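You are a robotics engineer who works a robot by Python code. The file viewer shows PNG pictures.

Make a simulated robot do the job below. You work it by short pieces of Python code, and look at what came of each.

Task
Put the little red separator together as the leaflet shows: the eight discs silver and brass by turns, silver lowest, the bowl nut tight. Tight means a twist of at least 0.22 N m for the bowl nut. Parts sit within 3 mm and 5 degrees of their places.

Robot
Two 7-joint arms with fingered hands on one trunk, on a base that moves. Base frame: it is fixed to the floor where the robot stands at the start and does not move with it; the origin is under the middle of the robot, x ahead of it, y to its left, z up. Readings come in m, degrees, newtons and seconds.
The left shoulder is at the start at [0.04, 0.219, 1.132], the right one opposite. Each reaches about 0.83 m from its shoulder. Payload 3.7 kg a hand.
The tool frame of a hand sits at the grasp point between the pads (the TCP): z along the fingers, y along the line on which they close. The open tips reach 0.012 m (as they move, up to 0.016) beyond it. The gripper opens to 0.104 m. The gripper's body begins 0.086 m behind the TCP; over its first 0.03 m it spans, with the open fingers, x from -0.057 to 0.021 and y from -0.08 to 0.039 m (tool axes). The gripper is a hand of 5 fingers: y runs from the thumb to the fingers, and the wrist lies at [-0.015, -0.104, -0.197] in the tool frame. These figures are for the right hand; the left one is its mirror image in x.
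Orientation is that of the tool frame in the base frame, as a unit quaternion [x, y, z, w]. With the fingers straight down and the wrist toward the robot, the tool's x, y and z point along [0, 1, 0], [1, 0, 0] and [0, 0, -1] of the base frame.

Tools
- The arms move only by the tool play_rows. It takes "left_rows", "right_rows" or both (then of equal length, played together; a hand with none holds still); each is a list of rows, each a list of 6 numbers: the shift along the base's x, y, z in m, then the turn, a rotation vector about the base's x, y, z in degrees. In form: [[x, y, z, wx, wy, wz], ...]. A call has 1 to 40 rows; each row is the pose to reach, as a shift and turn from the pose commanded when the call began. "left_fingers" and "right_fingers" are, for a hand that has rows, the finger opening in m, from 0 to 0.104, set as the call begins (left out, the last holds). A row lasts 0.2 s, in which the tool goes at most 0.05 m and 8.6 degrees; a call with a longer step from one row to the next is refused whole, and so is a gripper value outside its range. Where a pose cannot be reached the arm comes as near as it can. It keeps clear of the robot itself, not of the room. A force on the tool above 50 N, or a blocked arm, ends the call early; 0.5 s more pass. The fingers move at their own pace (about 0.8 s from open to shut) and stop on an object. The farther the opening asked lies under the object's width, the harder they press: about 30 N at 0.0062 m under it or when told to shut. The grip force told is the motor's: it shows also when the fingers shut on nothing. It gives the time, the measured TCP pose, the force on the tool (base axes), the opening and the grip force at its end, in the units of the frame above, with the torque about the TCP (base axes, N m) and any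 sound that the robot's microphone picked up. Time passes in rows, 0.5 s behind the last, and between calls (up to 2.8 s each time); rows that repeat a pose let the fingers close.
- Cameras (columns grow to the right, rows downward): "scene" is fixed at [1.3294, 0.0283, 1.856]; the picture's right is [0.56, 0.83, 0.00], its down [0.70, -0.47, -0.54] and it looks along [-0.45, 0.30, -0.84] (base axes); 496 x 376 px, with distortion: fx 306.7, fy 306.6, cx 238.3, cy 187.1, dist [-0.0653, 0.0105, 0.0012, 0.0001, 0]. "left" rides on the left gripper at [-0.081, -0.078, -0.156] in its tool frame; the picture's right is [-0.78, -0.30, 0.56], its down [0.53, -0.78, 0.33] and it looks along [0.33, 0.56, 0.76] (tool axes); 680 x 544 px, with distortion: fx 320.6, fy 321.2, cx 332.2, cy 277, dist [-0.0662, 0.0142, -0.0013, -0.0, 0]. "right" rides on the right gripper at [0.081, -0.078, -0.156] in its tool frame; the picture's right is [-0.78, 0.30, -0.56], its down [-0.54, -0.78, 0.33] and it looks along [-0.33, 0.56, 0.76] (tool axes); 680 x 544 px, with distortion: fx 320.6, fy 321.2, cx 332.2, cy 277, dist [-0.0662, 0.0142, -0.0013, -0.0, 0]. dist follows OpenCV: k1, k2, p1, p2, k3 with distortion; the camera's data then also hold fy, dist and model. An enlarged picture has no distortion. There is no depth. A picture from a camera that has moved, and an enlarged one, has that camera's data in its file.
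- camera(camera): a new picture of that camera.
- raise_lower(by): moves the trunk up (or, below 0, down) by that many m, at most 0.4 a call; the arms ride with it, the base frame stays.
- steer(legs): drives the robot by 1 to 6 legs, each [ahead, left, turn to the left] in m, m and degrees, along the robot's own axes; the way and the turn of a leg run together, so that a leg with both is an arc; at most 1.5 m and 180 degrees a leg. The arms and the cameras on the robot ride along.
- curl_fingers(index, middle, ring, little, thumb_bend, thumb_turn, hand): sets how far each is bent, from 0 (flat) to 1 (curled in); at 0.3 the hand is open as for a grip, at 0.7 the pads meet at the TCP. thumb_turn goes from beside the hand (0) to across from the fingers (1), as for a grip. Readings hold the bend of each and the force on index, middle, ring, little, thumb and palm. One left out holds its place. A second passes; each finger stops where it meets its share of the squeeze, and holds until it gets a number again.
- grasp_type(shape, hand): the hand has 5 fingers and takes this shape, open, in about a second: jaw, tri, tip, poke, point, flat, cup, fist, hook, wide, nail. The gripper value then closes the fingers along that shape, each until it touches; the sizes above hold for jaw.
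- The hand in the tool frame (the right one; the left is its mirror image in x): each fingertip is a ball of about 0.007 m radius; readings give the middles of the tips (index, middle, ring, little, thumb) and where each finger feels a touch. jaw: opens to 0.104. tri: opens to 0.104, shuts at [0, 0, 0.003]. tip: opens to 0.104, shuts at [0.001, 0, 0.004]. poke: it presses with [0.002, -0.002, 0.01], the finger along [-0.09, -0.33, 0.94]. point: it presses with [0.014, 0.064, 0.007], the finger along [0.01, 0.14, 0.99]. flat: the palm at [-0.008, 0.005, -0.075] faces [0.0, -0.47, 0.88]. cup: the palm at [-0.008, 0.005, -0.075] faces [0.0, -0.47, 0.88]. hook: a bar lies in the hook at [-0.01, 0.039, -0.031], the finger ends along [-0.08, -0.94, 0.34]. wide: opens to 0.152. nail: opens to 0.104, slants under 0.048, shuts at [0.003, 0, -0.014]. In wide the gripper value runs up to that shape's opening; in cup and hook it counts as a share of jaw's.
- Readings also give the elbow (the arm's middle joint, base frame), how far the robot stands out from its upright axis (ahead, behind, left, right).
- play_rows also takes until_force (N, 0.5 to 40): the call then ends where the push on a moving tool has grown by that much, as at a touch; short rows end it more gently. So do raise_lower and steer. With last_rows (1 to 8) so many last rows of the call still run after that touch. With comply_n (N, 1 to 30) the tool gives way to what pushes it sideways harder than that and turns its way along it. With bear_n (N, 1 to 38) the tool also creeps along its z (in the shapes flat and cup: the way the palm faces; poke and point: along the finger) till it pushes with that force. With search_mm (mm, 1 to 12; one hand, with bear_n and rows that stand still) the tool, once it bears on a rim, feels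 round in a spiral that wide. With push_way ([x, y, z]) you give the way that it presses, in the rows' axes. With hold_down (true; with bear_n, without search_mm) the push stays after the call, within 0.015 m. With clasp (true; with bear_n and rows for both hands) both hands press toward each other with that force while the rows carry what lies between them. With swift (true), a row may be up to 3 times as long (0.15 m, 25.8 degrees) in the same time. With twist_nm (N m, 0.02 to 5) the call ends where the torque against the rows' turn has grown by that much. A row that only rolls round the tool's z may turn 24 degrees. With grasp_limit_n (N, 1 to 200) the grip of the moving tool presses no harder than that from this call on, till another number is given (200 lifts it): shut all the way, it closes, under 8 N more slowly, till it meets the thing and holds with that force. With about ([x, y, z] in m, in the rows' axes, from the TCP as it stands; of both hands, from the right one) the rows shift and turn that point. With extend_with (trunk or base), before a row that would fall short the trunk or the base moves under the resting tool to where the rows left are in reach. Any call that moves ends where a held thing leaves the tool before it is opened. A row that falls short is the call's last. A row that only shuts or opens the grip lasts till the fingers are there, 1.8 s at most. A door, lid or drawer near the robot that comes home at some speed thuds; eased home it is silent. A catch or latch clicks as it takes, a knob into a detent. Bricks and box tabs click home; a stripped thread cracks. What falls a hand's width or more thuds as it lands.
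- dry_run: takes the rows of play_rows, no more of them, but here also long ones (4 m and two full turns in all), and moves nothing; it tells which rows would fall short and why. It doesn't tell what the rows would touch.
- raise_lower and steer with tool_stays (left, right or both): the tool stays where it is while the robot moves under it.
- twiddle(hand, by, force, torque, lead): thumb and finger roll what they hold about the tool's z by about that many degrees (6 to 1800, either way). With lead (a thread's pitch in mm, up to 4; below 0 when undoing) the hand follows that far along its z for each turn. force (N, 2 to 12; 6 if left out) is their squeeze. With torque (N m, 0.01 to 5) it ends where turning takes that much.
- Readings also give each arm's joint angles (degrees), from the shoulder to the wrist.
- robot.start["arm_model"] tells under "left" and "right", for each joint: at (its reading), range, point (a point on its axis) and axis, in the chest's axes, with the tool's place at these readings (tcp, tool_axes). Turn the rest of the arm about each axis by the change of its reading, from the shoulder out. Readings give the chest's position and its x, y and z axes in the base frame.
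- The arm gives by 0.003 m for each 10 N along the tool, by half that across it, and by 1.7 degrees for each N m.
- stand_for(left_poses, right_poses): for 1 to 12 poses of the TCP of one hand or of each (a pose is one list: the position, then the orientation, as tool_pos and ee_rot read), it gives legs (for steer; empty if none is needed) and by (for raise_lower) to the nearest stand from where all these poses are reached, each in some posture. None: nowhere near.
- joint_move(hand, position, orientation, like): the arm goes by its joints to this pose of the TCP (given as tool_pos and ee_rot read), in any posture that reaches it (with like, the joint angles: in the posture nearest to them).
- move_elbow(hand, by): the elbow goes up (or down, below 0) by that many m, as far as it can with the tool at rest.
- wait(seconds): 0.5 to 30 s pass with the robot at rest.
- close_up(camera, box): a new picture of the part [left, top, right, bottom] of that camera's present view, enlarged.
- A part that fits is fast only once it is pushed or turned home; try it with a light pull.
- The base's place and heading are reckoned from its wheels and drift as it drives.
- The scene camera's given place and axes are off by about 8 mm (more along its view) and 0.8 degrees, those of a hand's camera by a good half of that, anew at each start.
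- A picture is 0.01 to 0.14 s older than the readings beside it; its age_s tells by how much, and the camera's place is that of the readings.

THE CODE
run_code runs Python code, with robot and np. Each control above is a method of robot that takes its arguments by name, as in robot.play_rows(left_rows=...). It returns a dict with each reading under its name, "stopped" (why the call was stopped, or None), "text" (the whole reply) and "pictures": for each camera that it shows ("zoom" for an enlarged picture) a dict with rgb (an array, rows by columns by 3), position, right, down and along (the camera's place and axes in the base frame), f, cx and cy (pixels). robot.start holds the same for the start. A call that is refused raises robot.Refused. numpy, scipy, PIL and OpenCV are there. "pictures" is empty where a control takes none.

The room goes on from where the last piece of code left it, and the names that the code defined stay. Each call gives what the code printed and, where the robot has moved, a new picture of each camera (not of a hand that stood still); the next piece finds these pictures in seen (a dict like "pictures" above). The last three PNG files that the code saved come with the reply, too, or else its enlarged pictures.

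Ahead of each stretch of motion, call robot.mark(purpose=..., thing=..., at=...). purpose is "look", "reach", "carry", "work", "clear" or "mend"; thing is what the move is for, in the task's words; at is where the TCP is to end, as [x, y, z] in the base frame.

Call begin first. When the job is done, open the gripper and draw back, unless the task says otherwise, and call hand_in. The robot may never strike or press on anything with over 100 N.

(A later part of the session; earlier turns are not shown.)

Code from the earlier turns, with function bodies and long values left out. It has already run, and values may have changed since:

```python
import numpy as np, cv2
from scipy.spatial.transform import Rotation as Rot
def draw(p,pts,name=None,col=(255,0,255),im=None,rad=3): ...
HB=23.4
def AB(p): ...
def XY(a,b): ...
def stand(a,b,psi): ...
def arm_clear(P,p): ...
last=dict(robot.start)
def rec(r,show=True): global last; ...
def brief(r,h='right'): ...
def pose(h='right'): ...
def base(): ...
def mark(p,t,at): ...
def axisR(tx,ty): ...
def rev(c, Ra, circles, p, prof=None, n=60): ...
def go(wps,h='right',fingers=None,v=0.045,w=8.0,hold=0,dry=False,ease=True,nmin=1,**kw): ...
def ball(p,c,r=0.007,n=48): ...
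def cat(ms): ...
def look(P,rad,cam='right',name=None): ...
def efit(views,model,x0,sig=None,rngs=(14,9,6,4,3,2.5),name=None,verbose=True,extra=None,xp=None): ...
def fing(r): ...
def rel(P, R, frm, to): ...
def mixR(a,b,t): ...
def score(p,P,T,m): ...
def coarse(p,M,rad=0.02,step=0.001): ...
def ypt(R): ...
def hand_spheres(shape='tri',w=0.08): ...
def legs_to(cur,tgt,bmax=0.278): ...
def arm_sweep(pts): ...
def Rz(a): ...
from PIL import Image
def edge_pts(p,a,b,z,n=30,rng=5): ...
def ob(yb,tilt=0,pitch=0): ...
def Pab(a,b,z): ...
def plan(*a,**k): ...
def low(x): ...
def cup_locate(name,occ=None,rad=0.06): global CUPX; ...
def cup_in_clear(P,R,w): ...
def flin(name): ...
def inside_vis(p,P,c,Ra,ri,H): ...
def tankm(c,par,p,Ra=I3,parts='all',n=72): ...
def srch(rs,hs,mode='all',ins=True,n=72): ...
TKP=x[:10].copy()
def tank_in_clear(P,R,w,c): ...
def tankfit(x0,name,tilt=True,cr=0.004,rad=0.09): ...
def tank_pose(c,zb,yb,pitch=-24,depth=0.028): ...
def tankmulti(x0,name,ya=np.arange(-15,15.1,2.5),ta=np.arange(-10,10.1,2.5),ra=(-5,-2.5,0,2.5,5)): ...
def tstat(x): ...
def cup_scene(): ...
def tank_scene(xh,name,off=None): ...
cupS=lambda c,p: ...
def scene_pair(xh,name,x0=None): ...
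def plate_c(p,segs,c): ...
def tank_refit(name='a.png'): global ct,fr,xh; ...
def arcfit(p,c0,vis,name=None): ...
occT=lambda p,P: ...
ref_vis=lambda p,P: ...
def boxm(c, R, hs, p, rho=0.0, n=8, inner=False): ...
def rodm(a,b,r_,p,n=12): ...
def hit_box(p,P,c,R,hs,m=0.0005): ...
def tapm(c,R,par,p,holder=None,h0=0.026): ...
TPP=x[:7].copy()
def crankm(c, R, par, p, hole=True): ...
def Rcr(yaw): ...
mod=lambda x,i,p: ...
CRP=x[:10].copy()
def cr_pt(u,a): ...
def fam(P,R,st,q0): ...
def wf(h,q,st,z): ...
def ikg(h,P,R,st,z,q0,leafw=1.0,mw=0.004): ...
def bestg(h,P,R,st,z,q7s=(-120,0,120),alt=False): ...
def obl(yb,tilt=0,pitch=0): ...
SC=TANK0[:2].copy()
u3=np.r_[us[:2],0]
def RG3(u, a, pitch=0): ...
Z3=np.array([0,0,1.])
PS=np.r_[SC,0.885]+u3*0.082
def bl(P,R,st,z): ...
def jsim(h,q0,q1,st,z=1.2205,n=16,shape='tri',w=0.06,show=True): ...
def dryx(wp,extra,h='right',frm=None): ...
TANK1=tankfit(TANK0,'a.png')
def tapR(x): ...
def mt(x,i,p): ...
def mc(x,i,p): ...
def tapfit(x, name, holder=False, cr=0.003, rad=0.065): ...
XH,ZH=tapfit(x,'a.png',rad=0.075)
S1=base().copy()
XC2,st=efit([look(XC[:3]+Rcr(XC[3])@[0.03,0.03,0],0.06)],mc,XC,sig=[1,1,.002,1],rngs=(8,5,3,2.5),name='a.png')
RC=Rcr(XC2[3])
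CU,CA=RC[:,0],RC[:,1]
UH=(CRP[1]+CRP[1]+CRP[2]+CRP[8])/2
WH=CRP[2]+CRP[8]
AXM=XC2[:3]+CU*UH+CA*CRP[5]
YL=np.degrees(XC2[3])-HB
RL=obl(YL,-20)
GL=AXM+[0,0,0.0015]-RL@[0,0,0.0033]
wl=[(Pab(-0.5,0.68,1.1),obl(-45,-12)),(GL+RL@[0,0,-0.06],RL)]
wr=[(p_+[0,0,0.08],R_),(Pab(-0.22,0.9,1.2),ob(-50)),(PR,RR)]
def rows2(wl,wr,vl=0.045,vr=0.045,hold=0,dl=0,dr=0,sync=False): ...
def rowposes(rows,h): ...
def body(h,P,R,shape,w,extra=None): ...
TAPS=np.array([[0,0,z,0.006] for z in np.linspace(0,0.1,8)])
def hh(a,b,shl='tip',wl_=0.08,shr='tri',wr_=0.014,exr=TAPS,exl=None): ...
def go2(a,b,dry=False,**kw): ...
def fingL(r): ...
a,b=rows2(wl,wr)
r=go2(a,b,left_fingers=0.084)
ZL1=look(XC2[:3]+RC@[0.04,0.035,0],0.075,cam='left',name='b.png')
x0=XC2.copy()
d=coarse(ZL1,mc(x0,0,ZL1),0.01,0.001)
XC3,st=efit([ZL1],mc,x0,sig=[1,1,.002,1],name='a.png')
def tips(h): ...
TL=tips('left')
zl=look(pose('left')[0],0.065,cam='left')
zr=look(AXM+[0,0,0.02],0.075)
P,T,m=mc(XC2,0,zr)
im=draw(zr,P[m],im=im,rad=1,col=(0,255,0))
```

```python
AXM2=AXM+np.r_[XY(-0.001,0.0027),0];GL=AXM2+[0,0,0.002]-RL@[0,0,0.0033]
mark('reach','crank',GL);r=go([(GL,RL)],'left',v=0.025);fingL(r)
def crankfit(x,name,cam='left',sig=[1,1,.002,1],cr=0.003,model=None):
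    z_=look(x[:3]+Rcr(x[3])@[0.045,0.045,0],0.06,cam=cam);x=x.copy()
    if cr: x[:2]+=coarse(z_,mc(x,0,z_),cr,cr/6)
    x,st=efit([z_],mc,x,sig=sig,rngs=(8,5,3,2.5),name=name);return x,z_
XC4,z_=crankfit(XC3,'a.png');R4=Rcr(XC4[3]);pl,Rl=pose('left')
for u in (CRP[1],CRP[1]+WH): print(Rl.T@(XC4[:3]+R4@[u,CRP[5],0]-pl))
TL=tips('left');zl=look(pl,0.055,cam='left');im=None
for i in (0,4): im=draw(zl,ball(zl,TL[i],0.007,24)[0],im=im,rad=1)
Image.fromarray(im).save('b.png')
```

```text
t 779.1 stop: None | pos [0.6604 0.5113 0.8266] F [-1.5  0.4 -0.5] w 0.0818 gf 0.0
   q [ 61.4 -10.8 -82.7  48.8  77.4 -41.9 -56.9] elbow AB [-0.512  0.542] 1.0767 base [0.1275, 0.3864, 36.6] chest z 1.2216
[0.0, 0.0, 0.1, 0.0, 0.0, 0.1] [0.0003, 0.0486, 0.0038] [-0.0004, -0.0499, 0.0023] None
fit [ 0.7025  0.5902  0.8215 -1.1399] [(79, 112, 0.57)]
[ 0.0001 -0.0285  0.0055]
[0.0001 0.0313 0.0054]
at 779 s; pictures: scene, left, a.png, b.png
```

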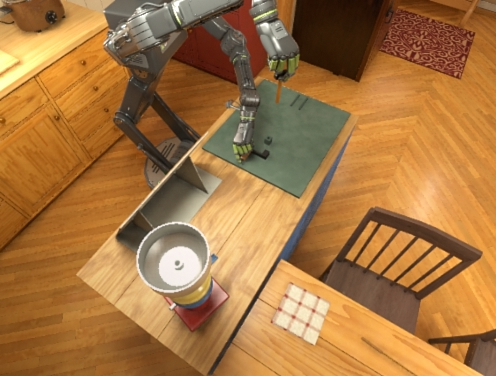

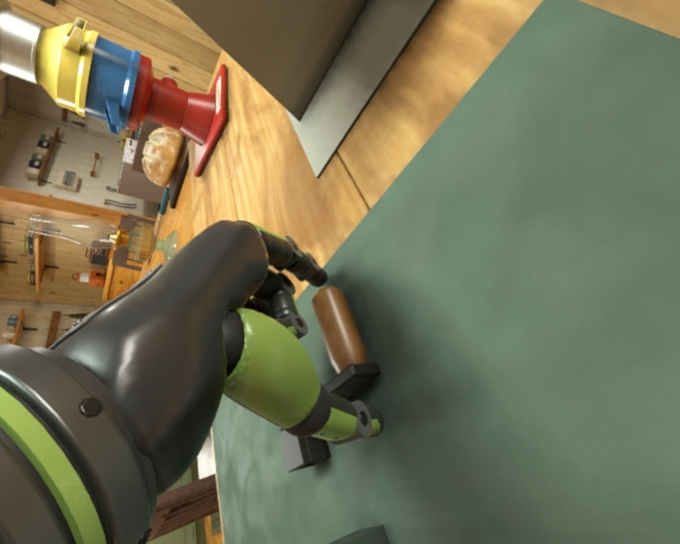

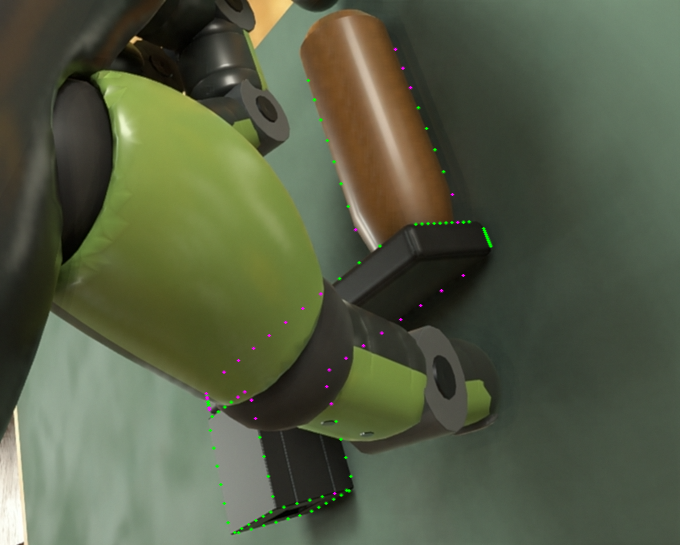

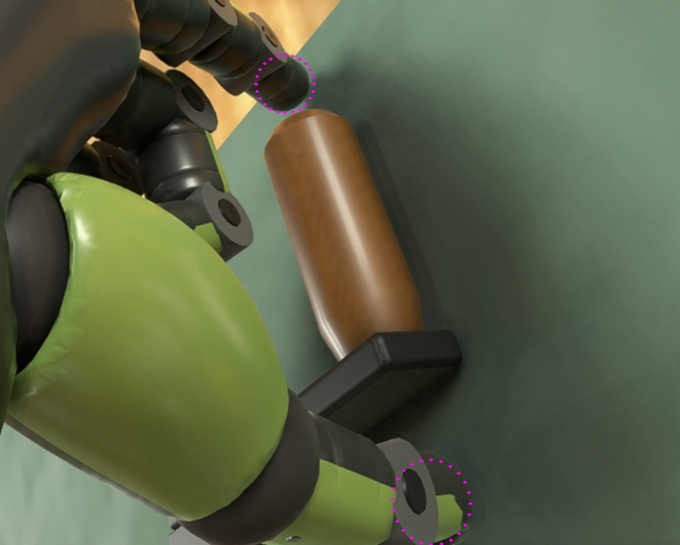

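```python
pl,Rl=pose('left');mark('reach','crank',pl)
r=go([(pl+Rl@[0,0.0018,0.0006],Rl)],'left',fingers=0.0,grasp_limit_n=10,hold=7);fingL(r);fing(r);FL0=np.array(r['left_mean force']);print(FL0)
XC5,z_=crankfit(XC4,'a.png');R4=Rcr(XC5[3]);pl,Rl=pose('left')
for u in (CRP[1],CRP[1]+WH): print(Rl.T@(XC5[:3]+R4@[u,CRP[5],0]-pl))
zl=look(pl,0.05,cam='left',name='b.png')
```

```text
t 781.2 stop: None | pos [0.6605 0.5106 0.828 ] F [ 0.  -0.8  0.3] w 0.0592 gf 10.0
   q [ 61.4 -11.4 -82.6  48.   77.5 -41.9 -57.3] elbow AB [-0.51   0.542] 1.0774 base [0.1275, 0.3864, 36.6] chest z 1.2216
[9.0, 0.1, 0.0, 0.0, 8.5, 0.0] [-0.0002, 0.0363, 0.0045] [0.0002, -0.0366, 0.0026] [[0.0, 0.0321, 0.0044], None, None, None, [-0.0001, -0.032, 0.0028]]
[2.9, 5.3, 0.0, 0.0, 8.0, 0.1] [0.0091, 0.0114, 0.0043] [-0.008, 0.0088, 0.0045] [0.0, -0.0141, 0.0028] [[0.0091, 0.0071, 0.0041], [-0.0085, 0.004, 0.0041], None, None, [-0.0001, -0.0091, 0.0025]]
[-0.09 -0.41  0.31]
fit [ 0.7026  0.5907  0.8205 -1.1403] [(84, 112, 0.55)]
[-0.0002 -0.0296  0.008 ]
[-0.0003  0.0302  0.0078]
at 781 s; pictures: scene, left, a.png, b.png
```

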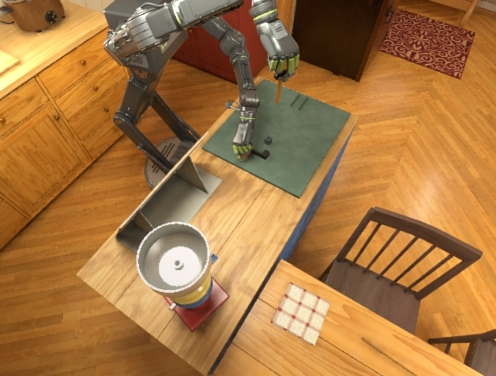

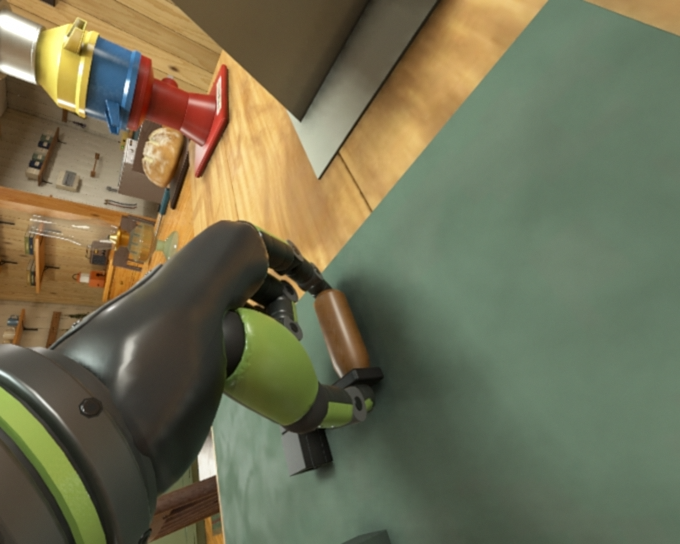

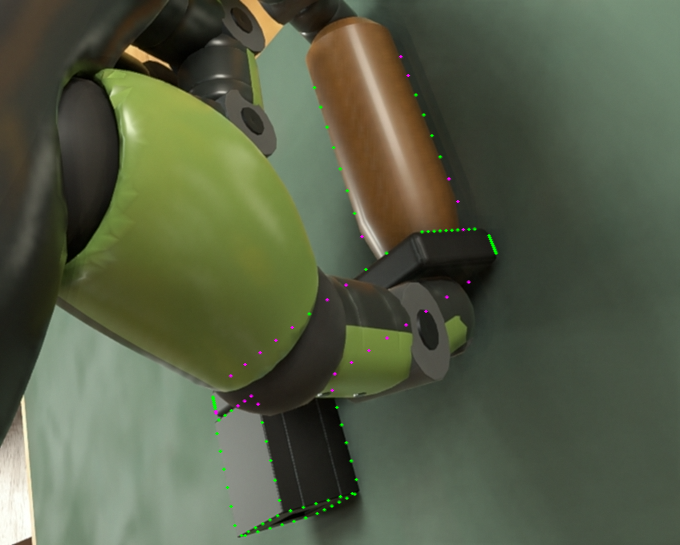

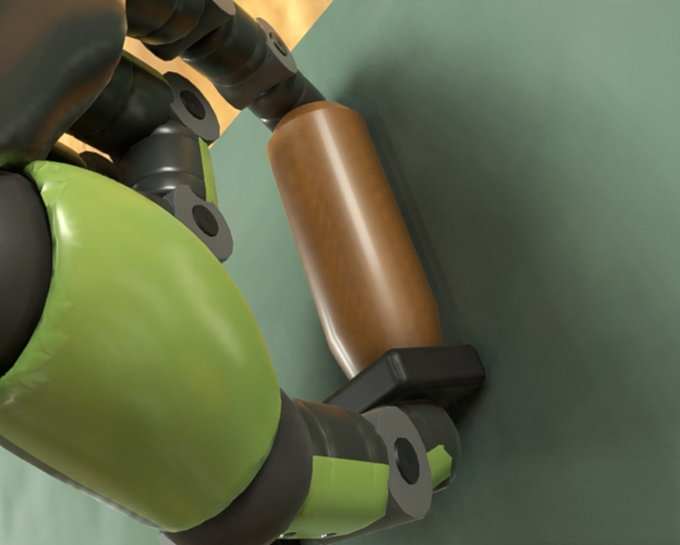

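```python
pl,Rl=pose('left');PL0=pl.copy()
wl=[(pl+[0,0,0.035]-CA*0.006,Rl),(pl+[0,0,0.068]-CA*0.02,Rl),(pl+[0,0,0.105]-CA*0.02,obl(YL,-15))]
if go(wl,'left',dry=True,v=0.015):
    mark('carry','crank',wl[-1][0]);r=go(wl,'left',v=0.015,hold=3);fingL(r);print(r['left_mean force'],r['left_moment'])
    pl,Rl=pose('left');zl=look(pl-[0,0,0.03],0.075,cam='left',name='a.png');zr=look(pl-[0,0,0.03],0.09,name='b.png');zs=look(pl-[0,0,0.03],0.09,cam='scene',name='c.png')
```

```text
9 rows: every row is in reach
t 783.7 stop: None | pos [0.6804 0.5181 0.933 ] F [-0.4  0.4 -2. ] w 0.0589 gf 10.2
   q [ 75.6 -13.  -83.3  45.9  92.4 -51.6 -55.7] elbow AB [-0.505  0.567] 1.1495 base [0.1275, 0.3864, 36.6] chest z 1.2224
[8.9, 0.1, 0.0, 0.0, 8.8, 0.0] [-0.0009, 0.0361, 0.004] [0.0002, -0.0366, 0.0026] [[-0.0002, 0.0321, 0.0038], None, None, None, [0.0003, -0.0321, 0.003]]
[-0.06, 0.24, -1.34] [-0.06, 0.0, 0.01]
at 784 s; pictures: scene, left, a.png, b.png, c.png
```

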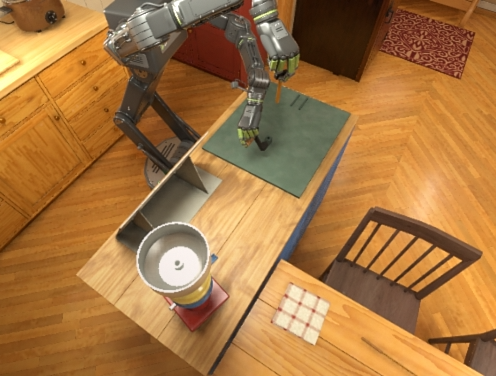

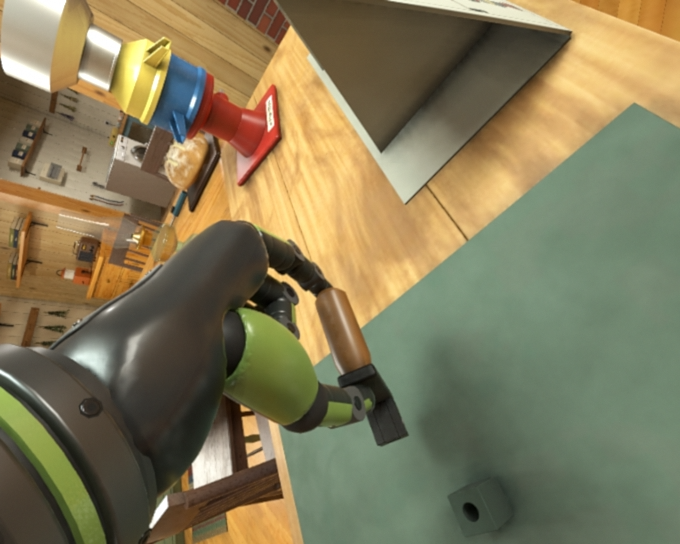

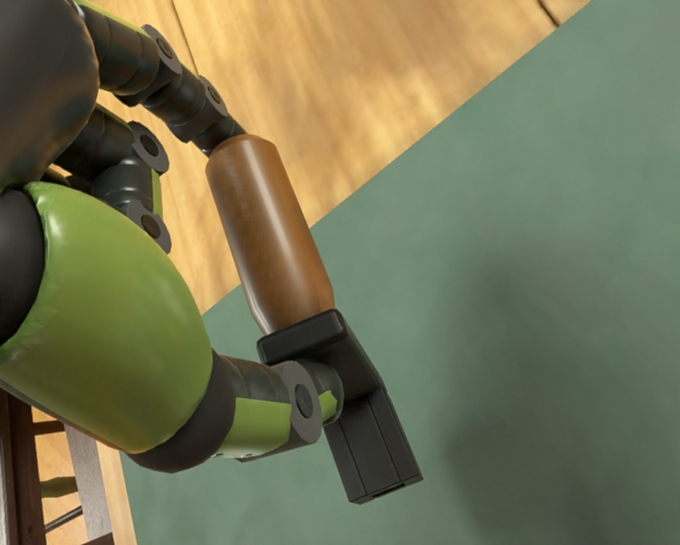

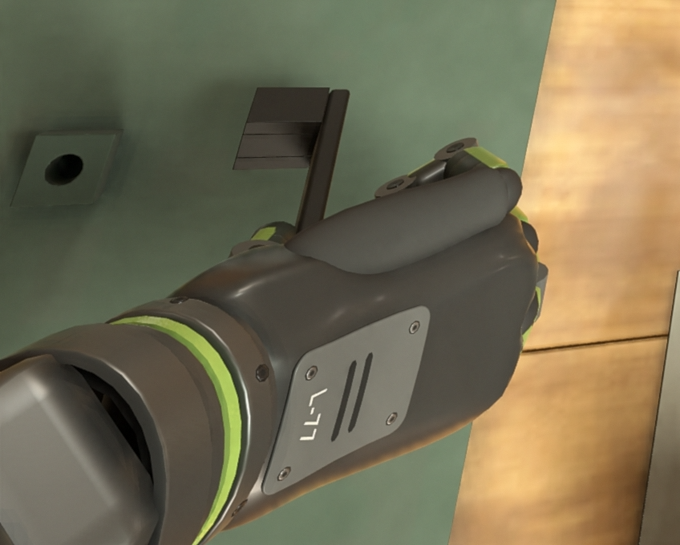

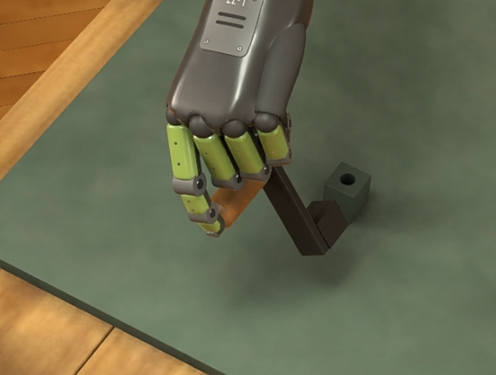

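```python
def crpose(x,R0):
    # x: a point of the crank (piv) and a small turn on R0
    return Rot.from_rotvec(x[3:6]).as_matrix()@R0
PIV=np.array([UH,CRP[5],0])
def crfit(views,c0,R0,name,piv=PIV,sig=[.01,.01,.01,.3,.3,.3],rngs=(10,7,5,3,2.5),off=False):
    def m_(x,i,p):
        R=crpose(x,R0);return crankm(x[:3]-R@piv+(x[6:9] if off and i>0 else 0),R,CRP,p)
    x0=np.r_[c0,0,0,0] if not off else np.r_[c0,0,0,0,0,0,0]
    x,st=efit(views,m_,x0,sig=list(sig)+([.003]*3 if off else []),rngs=rngs,name=name,verbose=False);R=crpose(x,R0)
    print(st,x[6:9].round(4) if off else '');return x[:3],R
def swing(R,ang): return Rot.from_rotvec(R[:,0]*ang,degrees=True).as_matrix()@R
c0=pl+Rl@[0,0,0.0055]
sc=[(score(zl,*crankm(c0-swing(R4,a_)@PIV,swing(R4,a_),CRP,zl)),a_) for a_ in np.arange(-100,100,2.)];print(sorted(sc)[-4:])
R0=swing(R4,max(sc)[1]);cH,RH=crfit([zl,zr],c0,R0,'a.png',off=True)
print('piv in hand',Rl.T@(cH-pl),'u',AB(RH[:,0]),RH[2,0],'a',AB(RH[:,1]),RH[2,1],'elev',np.degrees(np.arcsin(RH[2,1])))
```

```text
[(np.float32(2.311601), np.float64(-6.0)), (np.float32(2.4687133), np.float64(16.0)), (np.float32(2.718017), np.float64(28.0)), (np.float32(2.8990781), np.float64(-58.0))]
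[(84, 105, 0.41), (60, 100, 0.43)] [ 0.002  -0.0024  0.0035]
piv in hand [-0.0025 -0.0023  0.0068] u [0.9998 0.019 ] 0.009057723402954613 a [ 0.0033 -0.5657] 0.8245739046647369 elev 55.545315551178696
at 784 s; pictures: a.png
```

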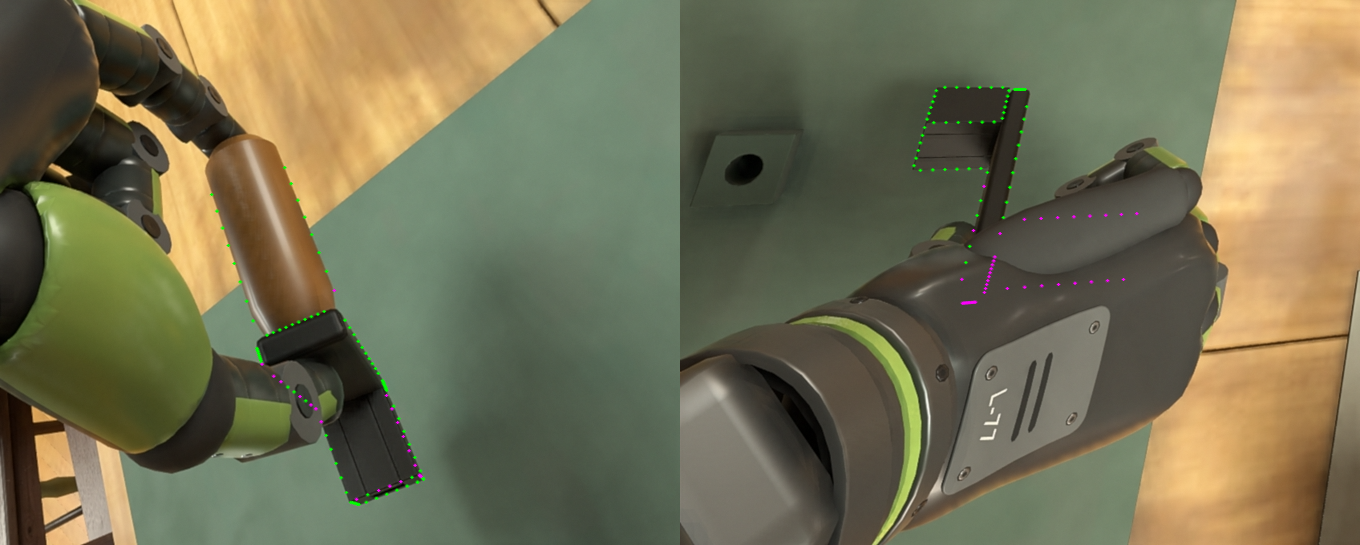

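```python
QL=np.array(last['left_joint angles'],float)
def uvec(yb): return np.r_[np.cos(np.radians(yb+HB)),np.sin(np.radians(yb+HB)),0]
def hand_over(PLp,yb,st,z=1.2205,tl=19.5):
    Rl_=obl(yb,tl);u=uvec(yb);piv=PLp+Rl_@[0,0,0.006];Pr=piv-Z3*CRP[5]+u*(0.022-UH);Rr=RG3(u,Z3)
    q,e,m,cl,J=ikg('left',PLp,Rl_,st,z,QL);o=[(q.round().astype(int).tolist(),round(e,2),round(m),round(cl,3))]
    q,e,m,cl,J=ikg('right',Pr,Rr,st,z,[57,60,-103,80,-90,-39,-90]);o.append((q.round().astype(int).tolist(),round(e,2),round(m),round(cl,3)))
    return o
for st_ in ((0.33,22),(0.36,20),(0.3,18)):
    st=stand(st_[0],0.272,st_[1]);print(st_,'tap',bestg('right',np.r_[SC,1.315],ob(-10),st,1.2205,(-120,)),bestg('right',PS,RG3(u3,Z3),st,1.2205,(-60,),True))
    for P,yb in ((Pab(0.47,0.68,1.08),-90),(Pab(0.47,0.68,1.08),-104),(Pab(0.46,0.66,1.0),-104),(Pab(0.35,0.62,1.14),-100)):
        for tl in (0,): print('   ',AB(P).round(2),P[2],yb,tl,hand_over(P,yb,st,tl=tl))
```

```text
(0.33, 22) tap ([126, 27, -103, 49, -98, 90, -132], 25, 0.32) ([46, 56, -93, 61, -107, -48, -81], 54, 0.248)
    [0.47 0.68] 1.08 -90 0 [([99, -18, -89, 66, 118, -59, -33], np.float64(0.0), 5, np.float64(0.118)), ([50, 92, -110, 125, -106, -50, -109], np.float64(0.0), 19, np.float64(0.072))]
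    [0.47 0.68] 1.08 -104 0 [([98, -23, -89, 55, 126, -68, -53], np.float64(0.0), 0, np.float64(0.116)), ([47, 89, -113, 132, -86, -61, -130], np.float64(0.0), 12, np.float64(0.069))]
    [0.46 0.66] 1.0 -104 0 [([86, -18, -90, 66, 112, -63, -49], np.float64(0.0), 5, np.float64(0.091)), ([37, 75, -113, 119, -89, -72, -131], np.float64(0.0), 25, np.float64(0.051))]
    [0.35 0.62] 1.14 -100 0 [([96, 3, -75, 89, 116, -74, -34], np.float64(0.0), 26, np.float64(0.159)), ([63, 66, -127, 144, -71, -75, -157], np.float64(1.97), 0, np.float64(0.107))]
(0.36, 20) tap ([122, 18, -98, 40, -100, 91, -133], 24, 0.32) ([47, 51, -92, 61, -106, -44, -85], 55, 0.248)
    [0.47 0.68] 1.08 -90 0 [([97, -11, -87, 73, 114, -60, -31], np.float64(0.0), 12, np.float64(0.118)), ([51, 86, -109, 127, -98, -46, -117], np.float64(0.0), 17, np.float64(0.072))]
    [0.47 0.68] 1.08 -104 0 [([97, -15, -88, 64, 124, -68, -50], np.float64(0.0), 8, np.float64(0.116)), ([49, 82, -111, 133, -79, -60, -138], np.float64(0.0), 11, np.float64(0.069))]
    [0.46 0.66] 1.0 -104 0 [([86, -10, -89, 73, 112, -63, -47], np.float64(0.0), 13, np.float64(0.091)), ([38, 69, -111, 120, -85, -69, -136], np.float64(0.0), 24, np.float64(0.051))]
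    [0.35 0.62] 1.14 -100 0 [([90, 8, -68, 94, 111, -81, -32], np.float64(0.0), 31, np.float64(0.159)), ([69, 54, -128, 144, -60, -81, -161], np.float64(1.27), 0, np.float64(0.11))]
(0.3, 18) tap ([124, 25, -99, 46, -99, 89, -136], 26, 0.32) ([49, 52, -96, 55, -113, -49, -74], 51, 0.248)
    [0.47 0.68] 1.08 -90 0 [([99, -19, -89, 64, 116, -58, -29], np.float64(0.0), 4, np.float64(0.118)), ([51, 92, -108, 122, -113, -47, -100], np.float64(0.0), 22, np.float64(0.072))]
    [0.47 0.68] 1.08 -104 0 [([99, -23, -90, 54, 126, -66, -50], np.float64(0.03), 0, np.float64(0.116)), ([49, 90, -111, 129, -91, -56, -123], np.float64(0.0), 15, np.float64(0.069))]
    [0.46 0.66] 1.0 -104 0 [([86, -19, -90, 64, 111, -62, -46], np.float64(0.0), 4, np.float64(0.091)), ([39, 76, -113, 117, -93, -68, -125], np.float64(0.0), 27, np.float64(0.051))]
    [0.35 0.62] 1.14 -100 0 [([96, 3, -75, 90, 114, -73, -29], np.float64(0.0), 26, np.float64(0.159)), ([63, 72, -124, 144, -73, -65, -152], np.float64(1.6), 0, np.float64(0.108))]
at 784 s; pictures: none, as the robot has not moved
```

```python
S2=stand(0.345,0.274,21)
PLc,RLc=rel(Pab(0.30,0.625,1.15),obl(-88,8),S2,S1);print(AB(PLc),ypt(RLc))
wl=[(PLc,RLc)]
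if go(wl,'left',dry=True,v=0.03):
    mark('carry','crank',PLc);r=go(wl,'left',v=0.03);fingL(r)
legs,pts=legs_to(base(),S2,bmax=0.28);print(legs,arm_sweep(pts))
q=np.array(last['right_joint angles']);ql=np.array(last['left_joint angles'])
for s_ in pts[::max(1,len(pts)//8)]:
    P,R,J=wf('right',q,s_,1.22);Pl,Rl_,Jl=wf('left',ql,s_,1.22);print(AB(s_).round(3),round(s_[2]-HB),'R',AB(P).round(2),P[2].round(2),'L',AB(Pl).round(2),round(arm_clear(Jl,Pl-[0,0,.08]),3))
pl,Rl=pose('left');zl=look(pl-[0,0,0.03],0.075,cam='left',name='a.png')
```

```text
[-0.3009  0.6243] [-95.8  -8.   -0. ]
12 rows: every row is in reach
t 786.5 stop: None | pos [0.4517 0.5248 1.1512] F [ 0.1  0.  -1.1] w 0.0585 gf 9.9
   q [ 94.6  13.9 -73.4  93.2 118.9 -77.1 -24.6] elbow AB [-0.651  0.551] 1.2551 base [0.1275, 0.3864, 36.6] chest z 1.2236
[9.3, 0.0, 0.1, 0.1, 9.3, 0.0] [-0.0002, 0.0357, 0.0045] [0.0002, -0.0366, 0.0026] [[0.0001, 0.0315, 0.0032], None, None, None, [0.0003, -0.0315, 0.0042]]
[[-0.1875999447282689, -0.621811933323951, 7.799999999999996]] 0.308
[-0.304  0.27 ] 13 R [-0.15  0.95] 1.31 L [-0.3   0.62] 0.264
[-0.25   0.267] 14 R [-0.1   0.94] 1.31 L [-0.25  0.62] 0.222
[-0.196  0.265] 14 R [-0.06  0.94] 1.31 L [-0.2   0.61] 0.185
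[-0.142  0.263] 15 R [-0.01  0.94] 1.31 L [-0.15  0.61] 0.155
[-0.088  0.262] 16 R [0.04 0.94] 1.31 L [-0.1   0.61] 0.136
[-0.034  0.261] 16 R [0.08 0.94] 1.31 L [-0.05  0.61] 0.133
[0.021 0.261] 17 R [0.13 0.95] 1.31 L [0.   0.61] 0.133
[0.075 0.262] 18 R [0.17 0.95] 1.31 L [0.05 0.61] 0.133
[0.129 0.263] 18 R [0.22 0.95] 1.31 L [0.1  0.61] 0.132
[0.183 0.265] 19 R [0.27 0.95] 1.31 L [0.15 0.61] 0.131
[0.237 0.267] 20 R [0.31 0.96] 1.31 L [0.2  0.61] 0.129
[0.291 0.27 ] 20 R [0.36 0.96] 1.31 L [0.25 0.62] 0.127
[0.345 0.274] 21 R [0.41 0.96] 1.31 L [0.3  0.62] 0.124
at 787 s; pictures: scene, left, a.png
```

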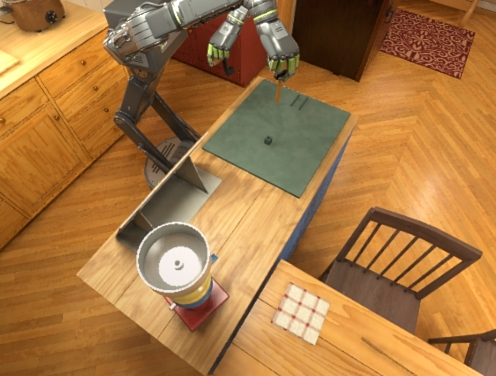

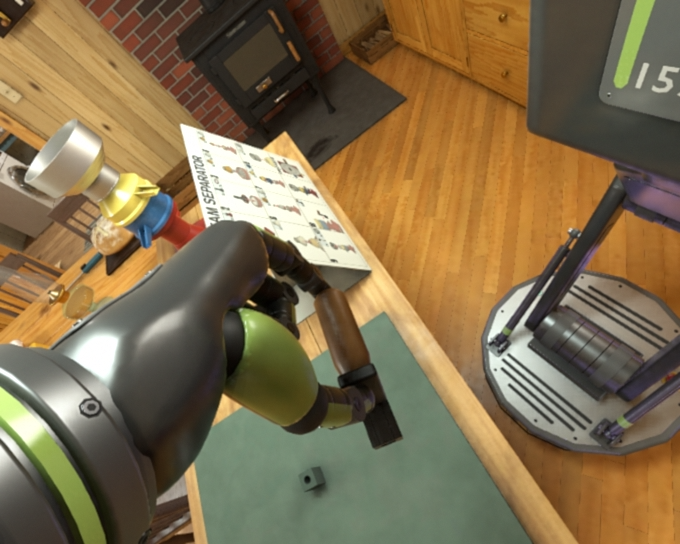

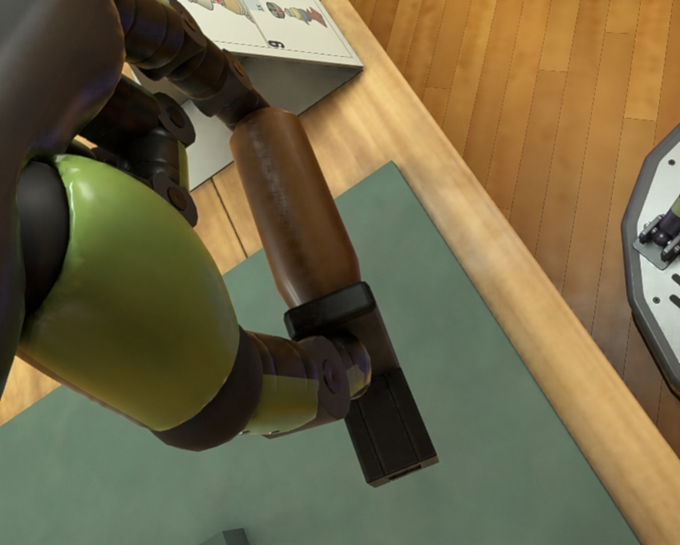

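```python
mark('carry','tap',np.r_[SC,1.314]);r=robot.steer(legs=legs);rec(r);fingL(r);fing(r);print(AB(base()),base()[2]-HB)
x=TANK1.copy();z_=look(x[:3]+[0,0,0.05],0.12);x[:2]+=coarse(z_,tankm(x[:3],TKP,z_,n=36),0.03,0.002)
TANK2=tankfit(x,'a.png');print(AB(TANK2))
```

```text
t 791.0 stop: None | pos [ 1.0509 -0.0011  1.3152] F [ 0.1 -0.6  0.9] w 0.0085 gf 8.2
   q [ 128.2   27.3 -108.4   50.7  -93.3   88.3 -130.8] elbow AB [0.579 0.643] 1.4014 base [0.3829, -0.211, 43.2] chest z 1.2237
[9.1, 0.0, 0.0, 0.0, 8.9, 0.1] [-0.0002, 0.0357, 0.0045] [0.0002, -0.0366, 0.0026] [[-0.0005, 0.0322, 0.0039], None, None, None, [-0.0005, -0.0311, 0.0026]]
[2.4, 5.5, 0.1, 0.1, 8.0, 0.1] [0.009, 0.0112, 0.0041] [-0.008, 0.0088, 0.0045] [-0.0001, -0.015, 0.0035] [[0.0082, 0.006, 0.0035], [-0.0082, 0.0043, 0.0043], None, None, [0.0003, -0.0091, 0.003]]
[0.3457 0.2676] 19.800000000000004
tank [1.0533 0.0514 1.1053] tilt [-0.  -0.2] [(311, 328, 0.27)]
[0.3711 0.9871]
at 791 s; pictures: scene, right, left, a.png
```

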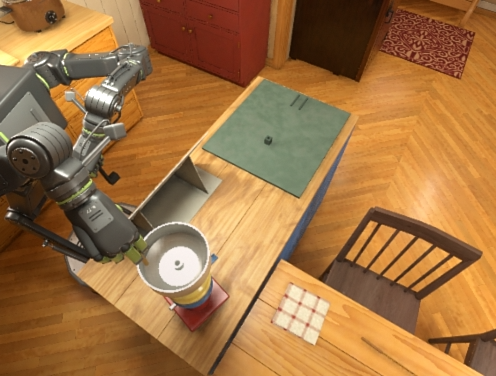

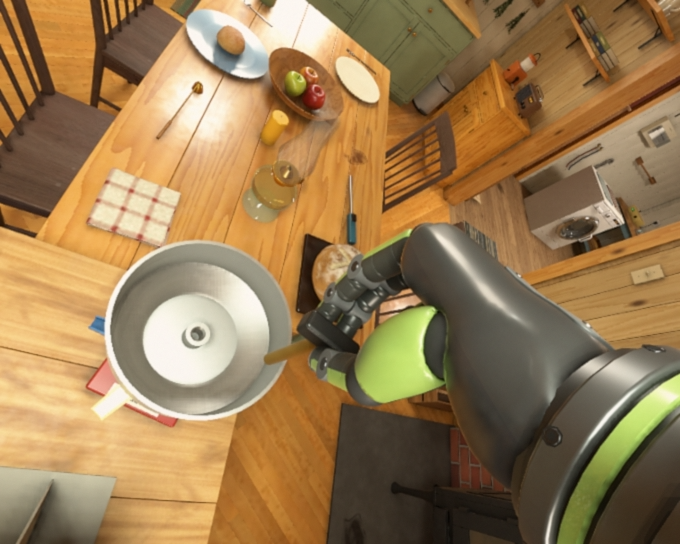

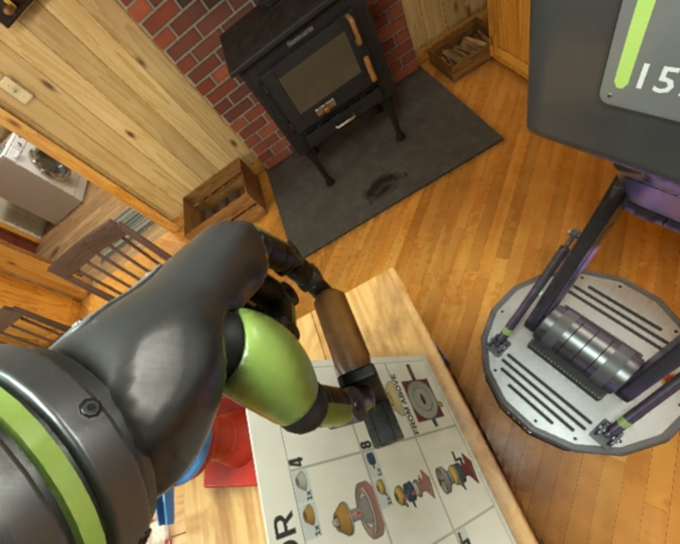

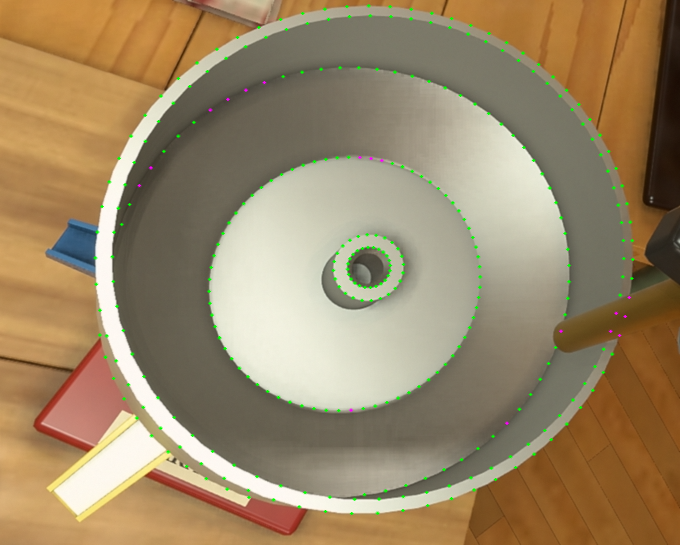

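```python
SC2=TANK2[:2].copy();p_,R_=pose();S2=base().copy()
zp=look(np.r_[SC2,0.82],0.13,name='a.png')
x=XH.copy();x[:3]=p_+R_@[-0.0006,0.0023,0.0048];x[3]=np.radians(ypt(R_)[0]+HB+90-6.3);x[4:6]=0
XH2,ZH2=tapfit(x,'b.png',rad=0.06)
zs=look(p_-[0,0,0.08],0.12,cam='scene',name='c.png')
```

```text
T [ 1.0505 -0.0005  1.3133] yaw 70.8 tilt [-2. -1.] [(64, 85, 0.43)] in hand [ 0.0006 -0.0002  0.0019] [ 1.8 -0.8]
at 791 s; pictures: a.png, b.png, c.png
```

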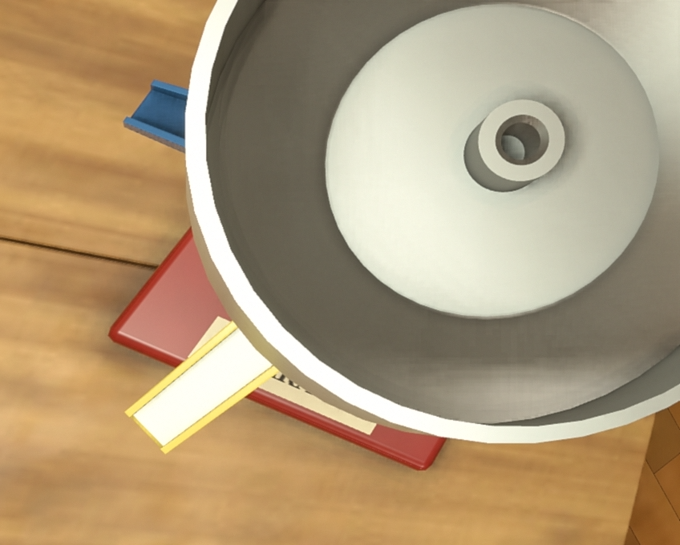

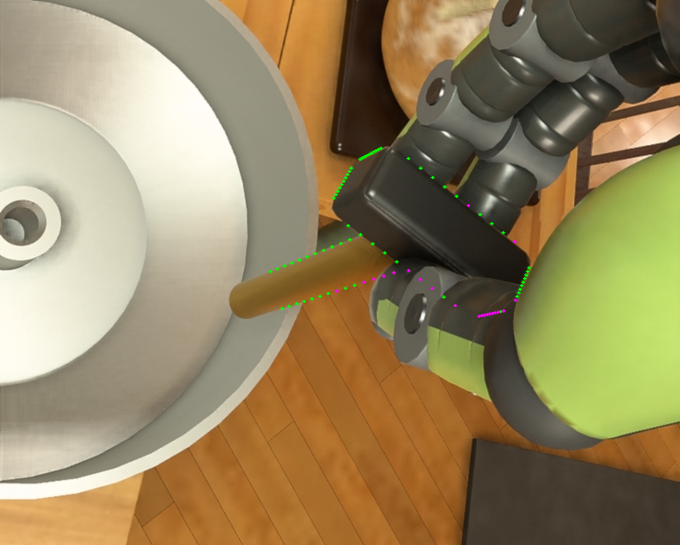

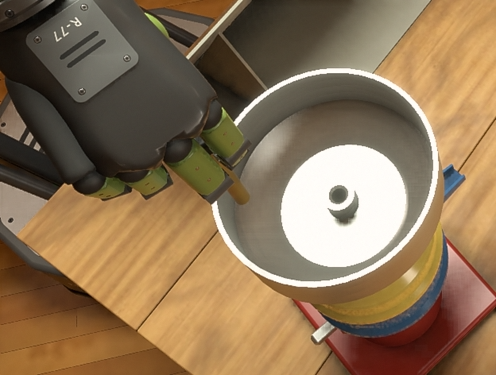

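```python
print(plate_c(zp,[((130,346),(180,367)),((255,400),(410,465)),((116,318),(185,233))],SC2))
print(edge_pts(zp,(5,239),(150,266),0.80))
tipg=XH2[:3]+tapR(XH2)@[0,0,-0.09]
zt_=look(tipg+[0,0,0.01],0.022,name='a.png');zs2=look((tipg+np.r_[SC2,1.14])/2-[0.015,0.015,0],0.05,cam='scene',name='b.png')
x=TANK2.copy();zs=look(np.r_[SC2-0.015,1.16],0.11,cam='scene');x[:2]+=coarse(zs,tankm(x[:3],TKP,zs,n=36),0.03,0.002)
TS2,st=efit([zs],lambda x,i,p:tankm(x[:3],TKP,p),x[:3],sig=[1,1,.003],name='c.png');print(TS2-TANK2[:3])
```

```text
[(np.float64(100.03), 0.0794), (np.float64(100.09), 0.0794), (np.float64(10.16), 0.0791)]
(np.float64(115.77265419227902), array([0.983 , 0.1511]), 29, np.float64(0.00044074539638241114))
fit [1.0534 0.0363 1.1116] [(289, 330, 0.45)]
[ 0.0001 -0.0151  0.0063]
at 791 s; pictures: a.png, b.png, c.png
```

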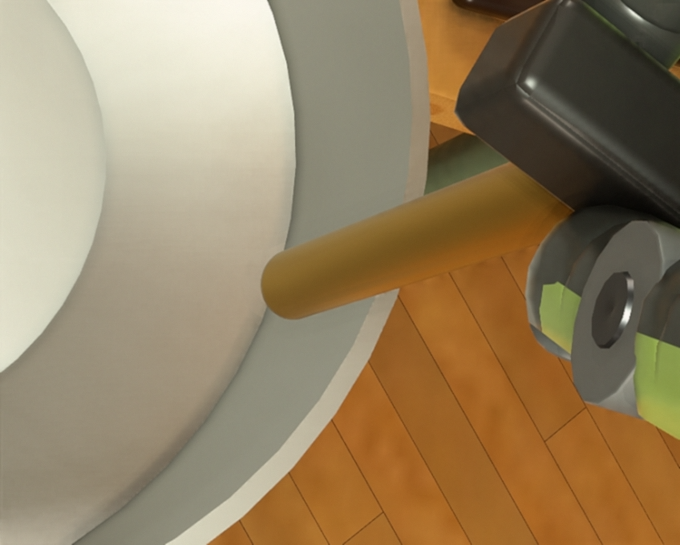

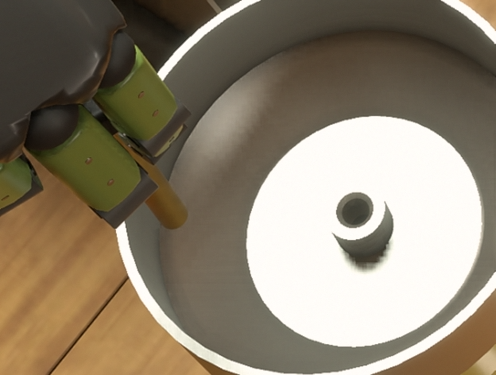

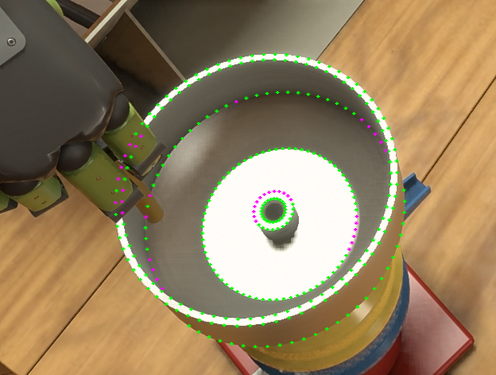

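```python
PLY2=10.1;SOFF=TS2-TANK2[:3]
def shiftcam(p,d):
    q=dict(p);q['position']=np.array(p['position'])-d;return q
def tapm2(x,p,part='all',top=0.012):
    R=tapR(x);L=x[6];c=x[:3];out=[]
    if part=='all': out.append(boxm(c,R,TPP[:3],p,0.002,n=10))
    P,T,m=rodm(c-R[:,2]*(L-0.002),c-R[:,2]*top,TPP[4],p,16);out.append((P,T,m&~hit_box(p,P,c,R,TPP[:3])))
    out.append(rev(c-R[:,2]*L,R,[(TPP[4],0,'near')],p,None,n=32));return cat(out)
def tapfit2(x,name,Lsig=0.01,scene=True):
    x=np.array(x,float);tip=x[:3]-tapR(x)[:,2]*x[6]
    z1=look(x[:3]-tapR(x)[:,2]*0.035,0.05);V=[z1]
    if scene: V.append(shiftcam(look(tip+SOFF,0.04,cam='scene'),SOFF))
    m_=lambda x,i,p:tapm2(x,p) if i==0 else tapm2(x,p,'stem',top=0.05)
    x,st=efit(V,m_,x,sig=[.003,.003,.003,1,.1,.1,Lsig],rngs=(12,8,5,3,2.5),name=name,verbose=False);p_,R_=pose();ax=R_.T@tapR(x)[:,2];tip=x[:3]-tapR(x)[:,2]*x[6]
    print('T',x[:3],'yaw',round(np.degrees(x[3]),1),'tilt',np.degrees(x[4:6]).round(1),'L',x[6].round(4),st,'in hand',(R_.T@(x[:3]-p_)).round(4),np.degrees([np.arctan2(ax[0],-ax[2]),np.arctan2(ax[1],-ax[2])]).round(1),'tip',tip.round(4));return x
for L in (0.085,0.093): XT3=tapfit2(np.r_[XH2,L],'a.png')
print(ypt(R_))
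```

```text
T [ 1.0504 -0.0005  1.3134] yaw 93.7 tilt [-1.5 -0.5] L 0.0955 [(79, 102, 0.39), (38, 48, 0.53)] in hand [ 0.0007 -0.0004  0.0018] [ 1.2 -0.3] tip [ 1.0512 -0.0031  1.218 ]
T [ 1.0503 -0.0005  1.3135] yaw 93.5 tilt [-1.5 -0.6] L 0.0956 [(79, 102, 0.46), (38, 48, 0.55)] in hand [ 0.0007 -0.0005  0.0017] [ 1.2 -0.4] tip [ 1.0512 -0.0031  1.218 ]
[-12.   -0.4  -0.1]
at 791 s; pictures: a.png
```

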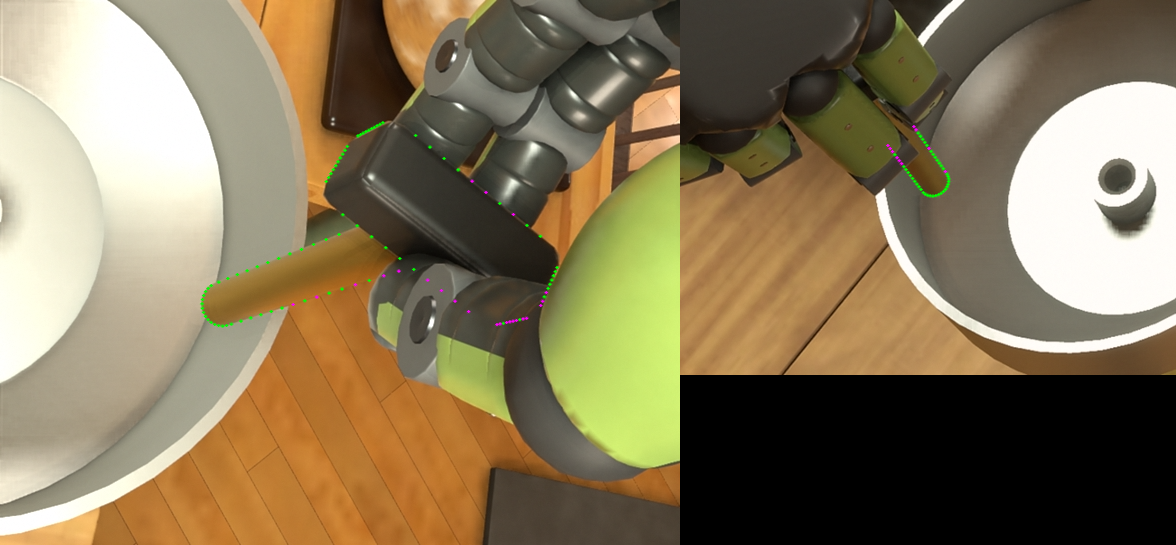

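```python
def tap_to(x,tip,yaw=100.1,level=True):
    p_,R_=pose();Rw=Rz(np.radians(yaw)) if level else Rz(np.radians(yaw)-x[3])@tapR(x);D=Rw@tapR(x).T;t0=x[:3]-tapR(x)[:,2]*x[6]
    return np.array(tip)+D@(p_-t0),D@R_
def tap_moved(x,p0,R0_):
    p_,R_=pose();D=R_@R0_.T;Rn=D@tapR(x);ax=Rn[:,2];y=x.copy();y[:3]=p_+D@(x[:3]-p0);y[4],y[5]=-np.arcsin(ax[1]),np.arcsin(ax[0]);M=axisR(y[4],y[5]).T@Rn;y[3]=np.arctan2(M[1,0],M[0,0]);return y
BT=TANK2[2]+TKP[9];Pt,Rt=tap_to(XT3,np.r_[SC2,BT+0.006]);print(Pt,ypt(Rt))
p_,R_=pose();wp=[(np.r_[Pt[:2]*0.8+p_[:2]*0.2,1.29],mixR(R_,Rt,0.7)),(Pt,Rt)]
if go(wp+[(Pt-[0,0,0.035],Rt)],dry=True,v=0.02):
    mark('carry','tap',Pt);r=go(wp,v=0.02);fing(r)
    XT4=tapfit2(tap_moved(XT3,p_,R_),'a.png',Lsig=0.0003);TANK3=tankfit(TANK2,'b.png')
    zt_=look(np.r_[SC2,BT+0.005],0.025,name='c.png')
```

```text
[1.054  0.0508 1.2399] [-5.3  1.2 -0.4]
9 rows: every row is in reach
t 793.3 stop: None | pos [1.0513 0.0515 1.2399] F [ 0.2  0.9 -0.4] w 0.0085 gf 7.8
   q [ 120.1   26.9 -107.4   53.9  -94.3   78.7 -129.2] elbow AB [0.569 0.662] 1.366 base [0.3829, -0.211, 43.2] chest z 1.2243
[2.4, 5.5, 0.0, 0.1, 7.9, 0.0] [0.009, 0.0112, 0.0041] [-0.008, 0.0088, 0.0045] [-0.0001, -0.015, 0.0035] [[0.0087, 0.0061, 0.0038], [-0.0077, 0.0041, 0.0041], None, None, [0.0004, -0.009, 0.0024]]
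T [1.0524 0.0513 1.2349] yaw 100.0 tilt [-0.2  0.5] L 0.0957 [(74, 102, 0.54), (24, 47, 0.44)] in hand [-0.0006  0.001   0.005 ] [ 1.1 -0. ] tip [1.0516 0.051  1.1392]
tank [1.0514 0.052  1.1045] tilt [0.  0.1] [(265, 329, 0.34)]
at 793 s; pictures: scene, right, a.png, b.png, c.png
```

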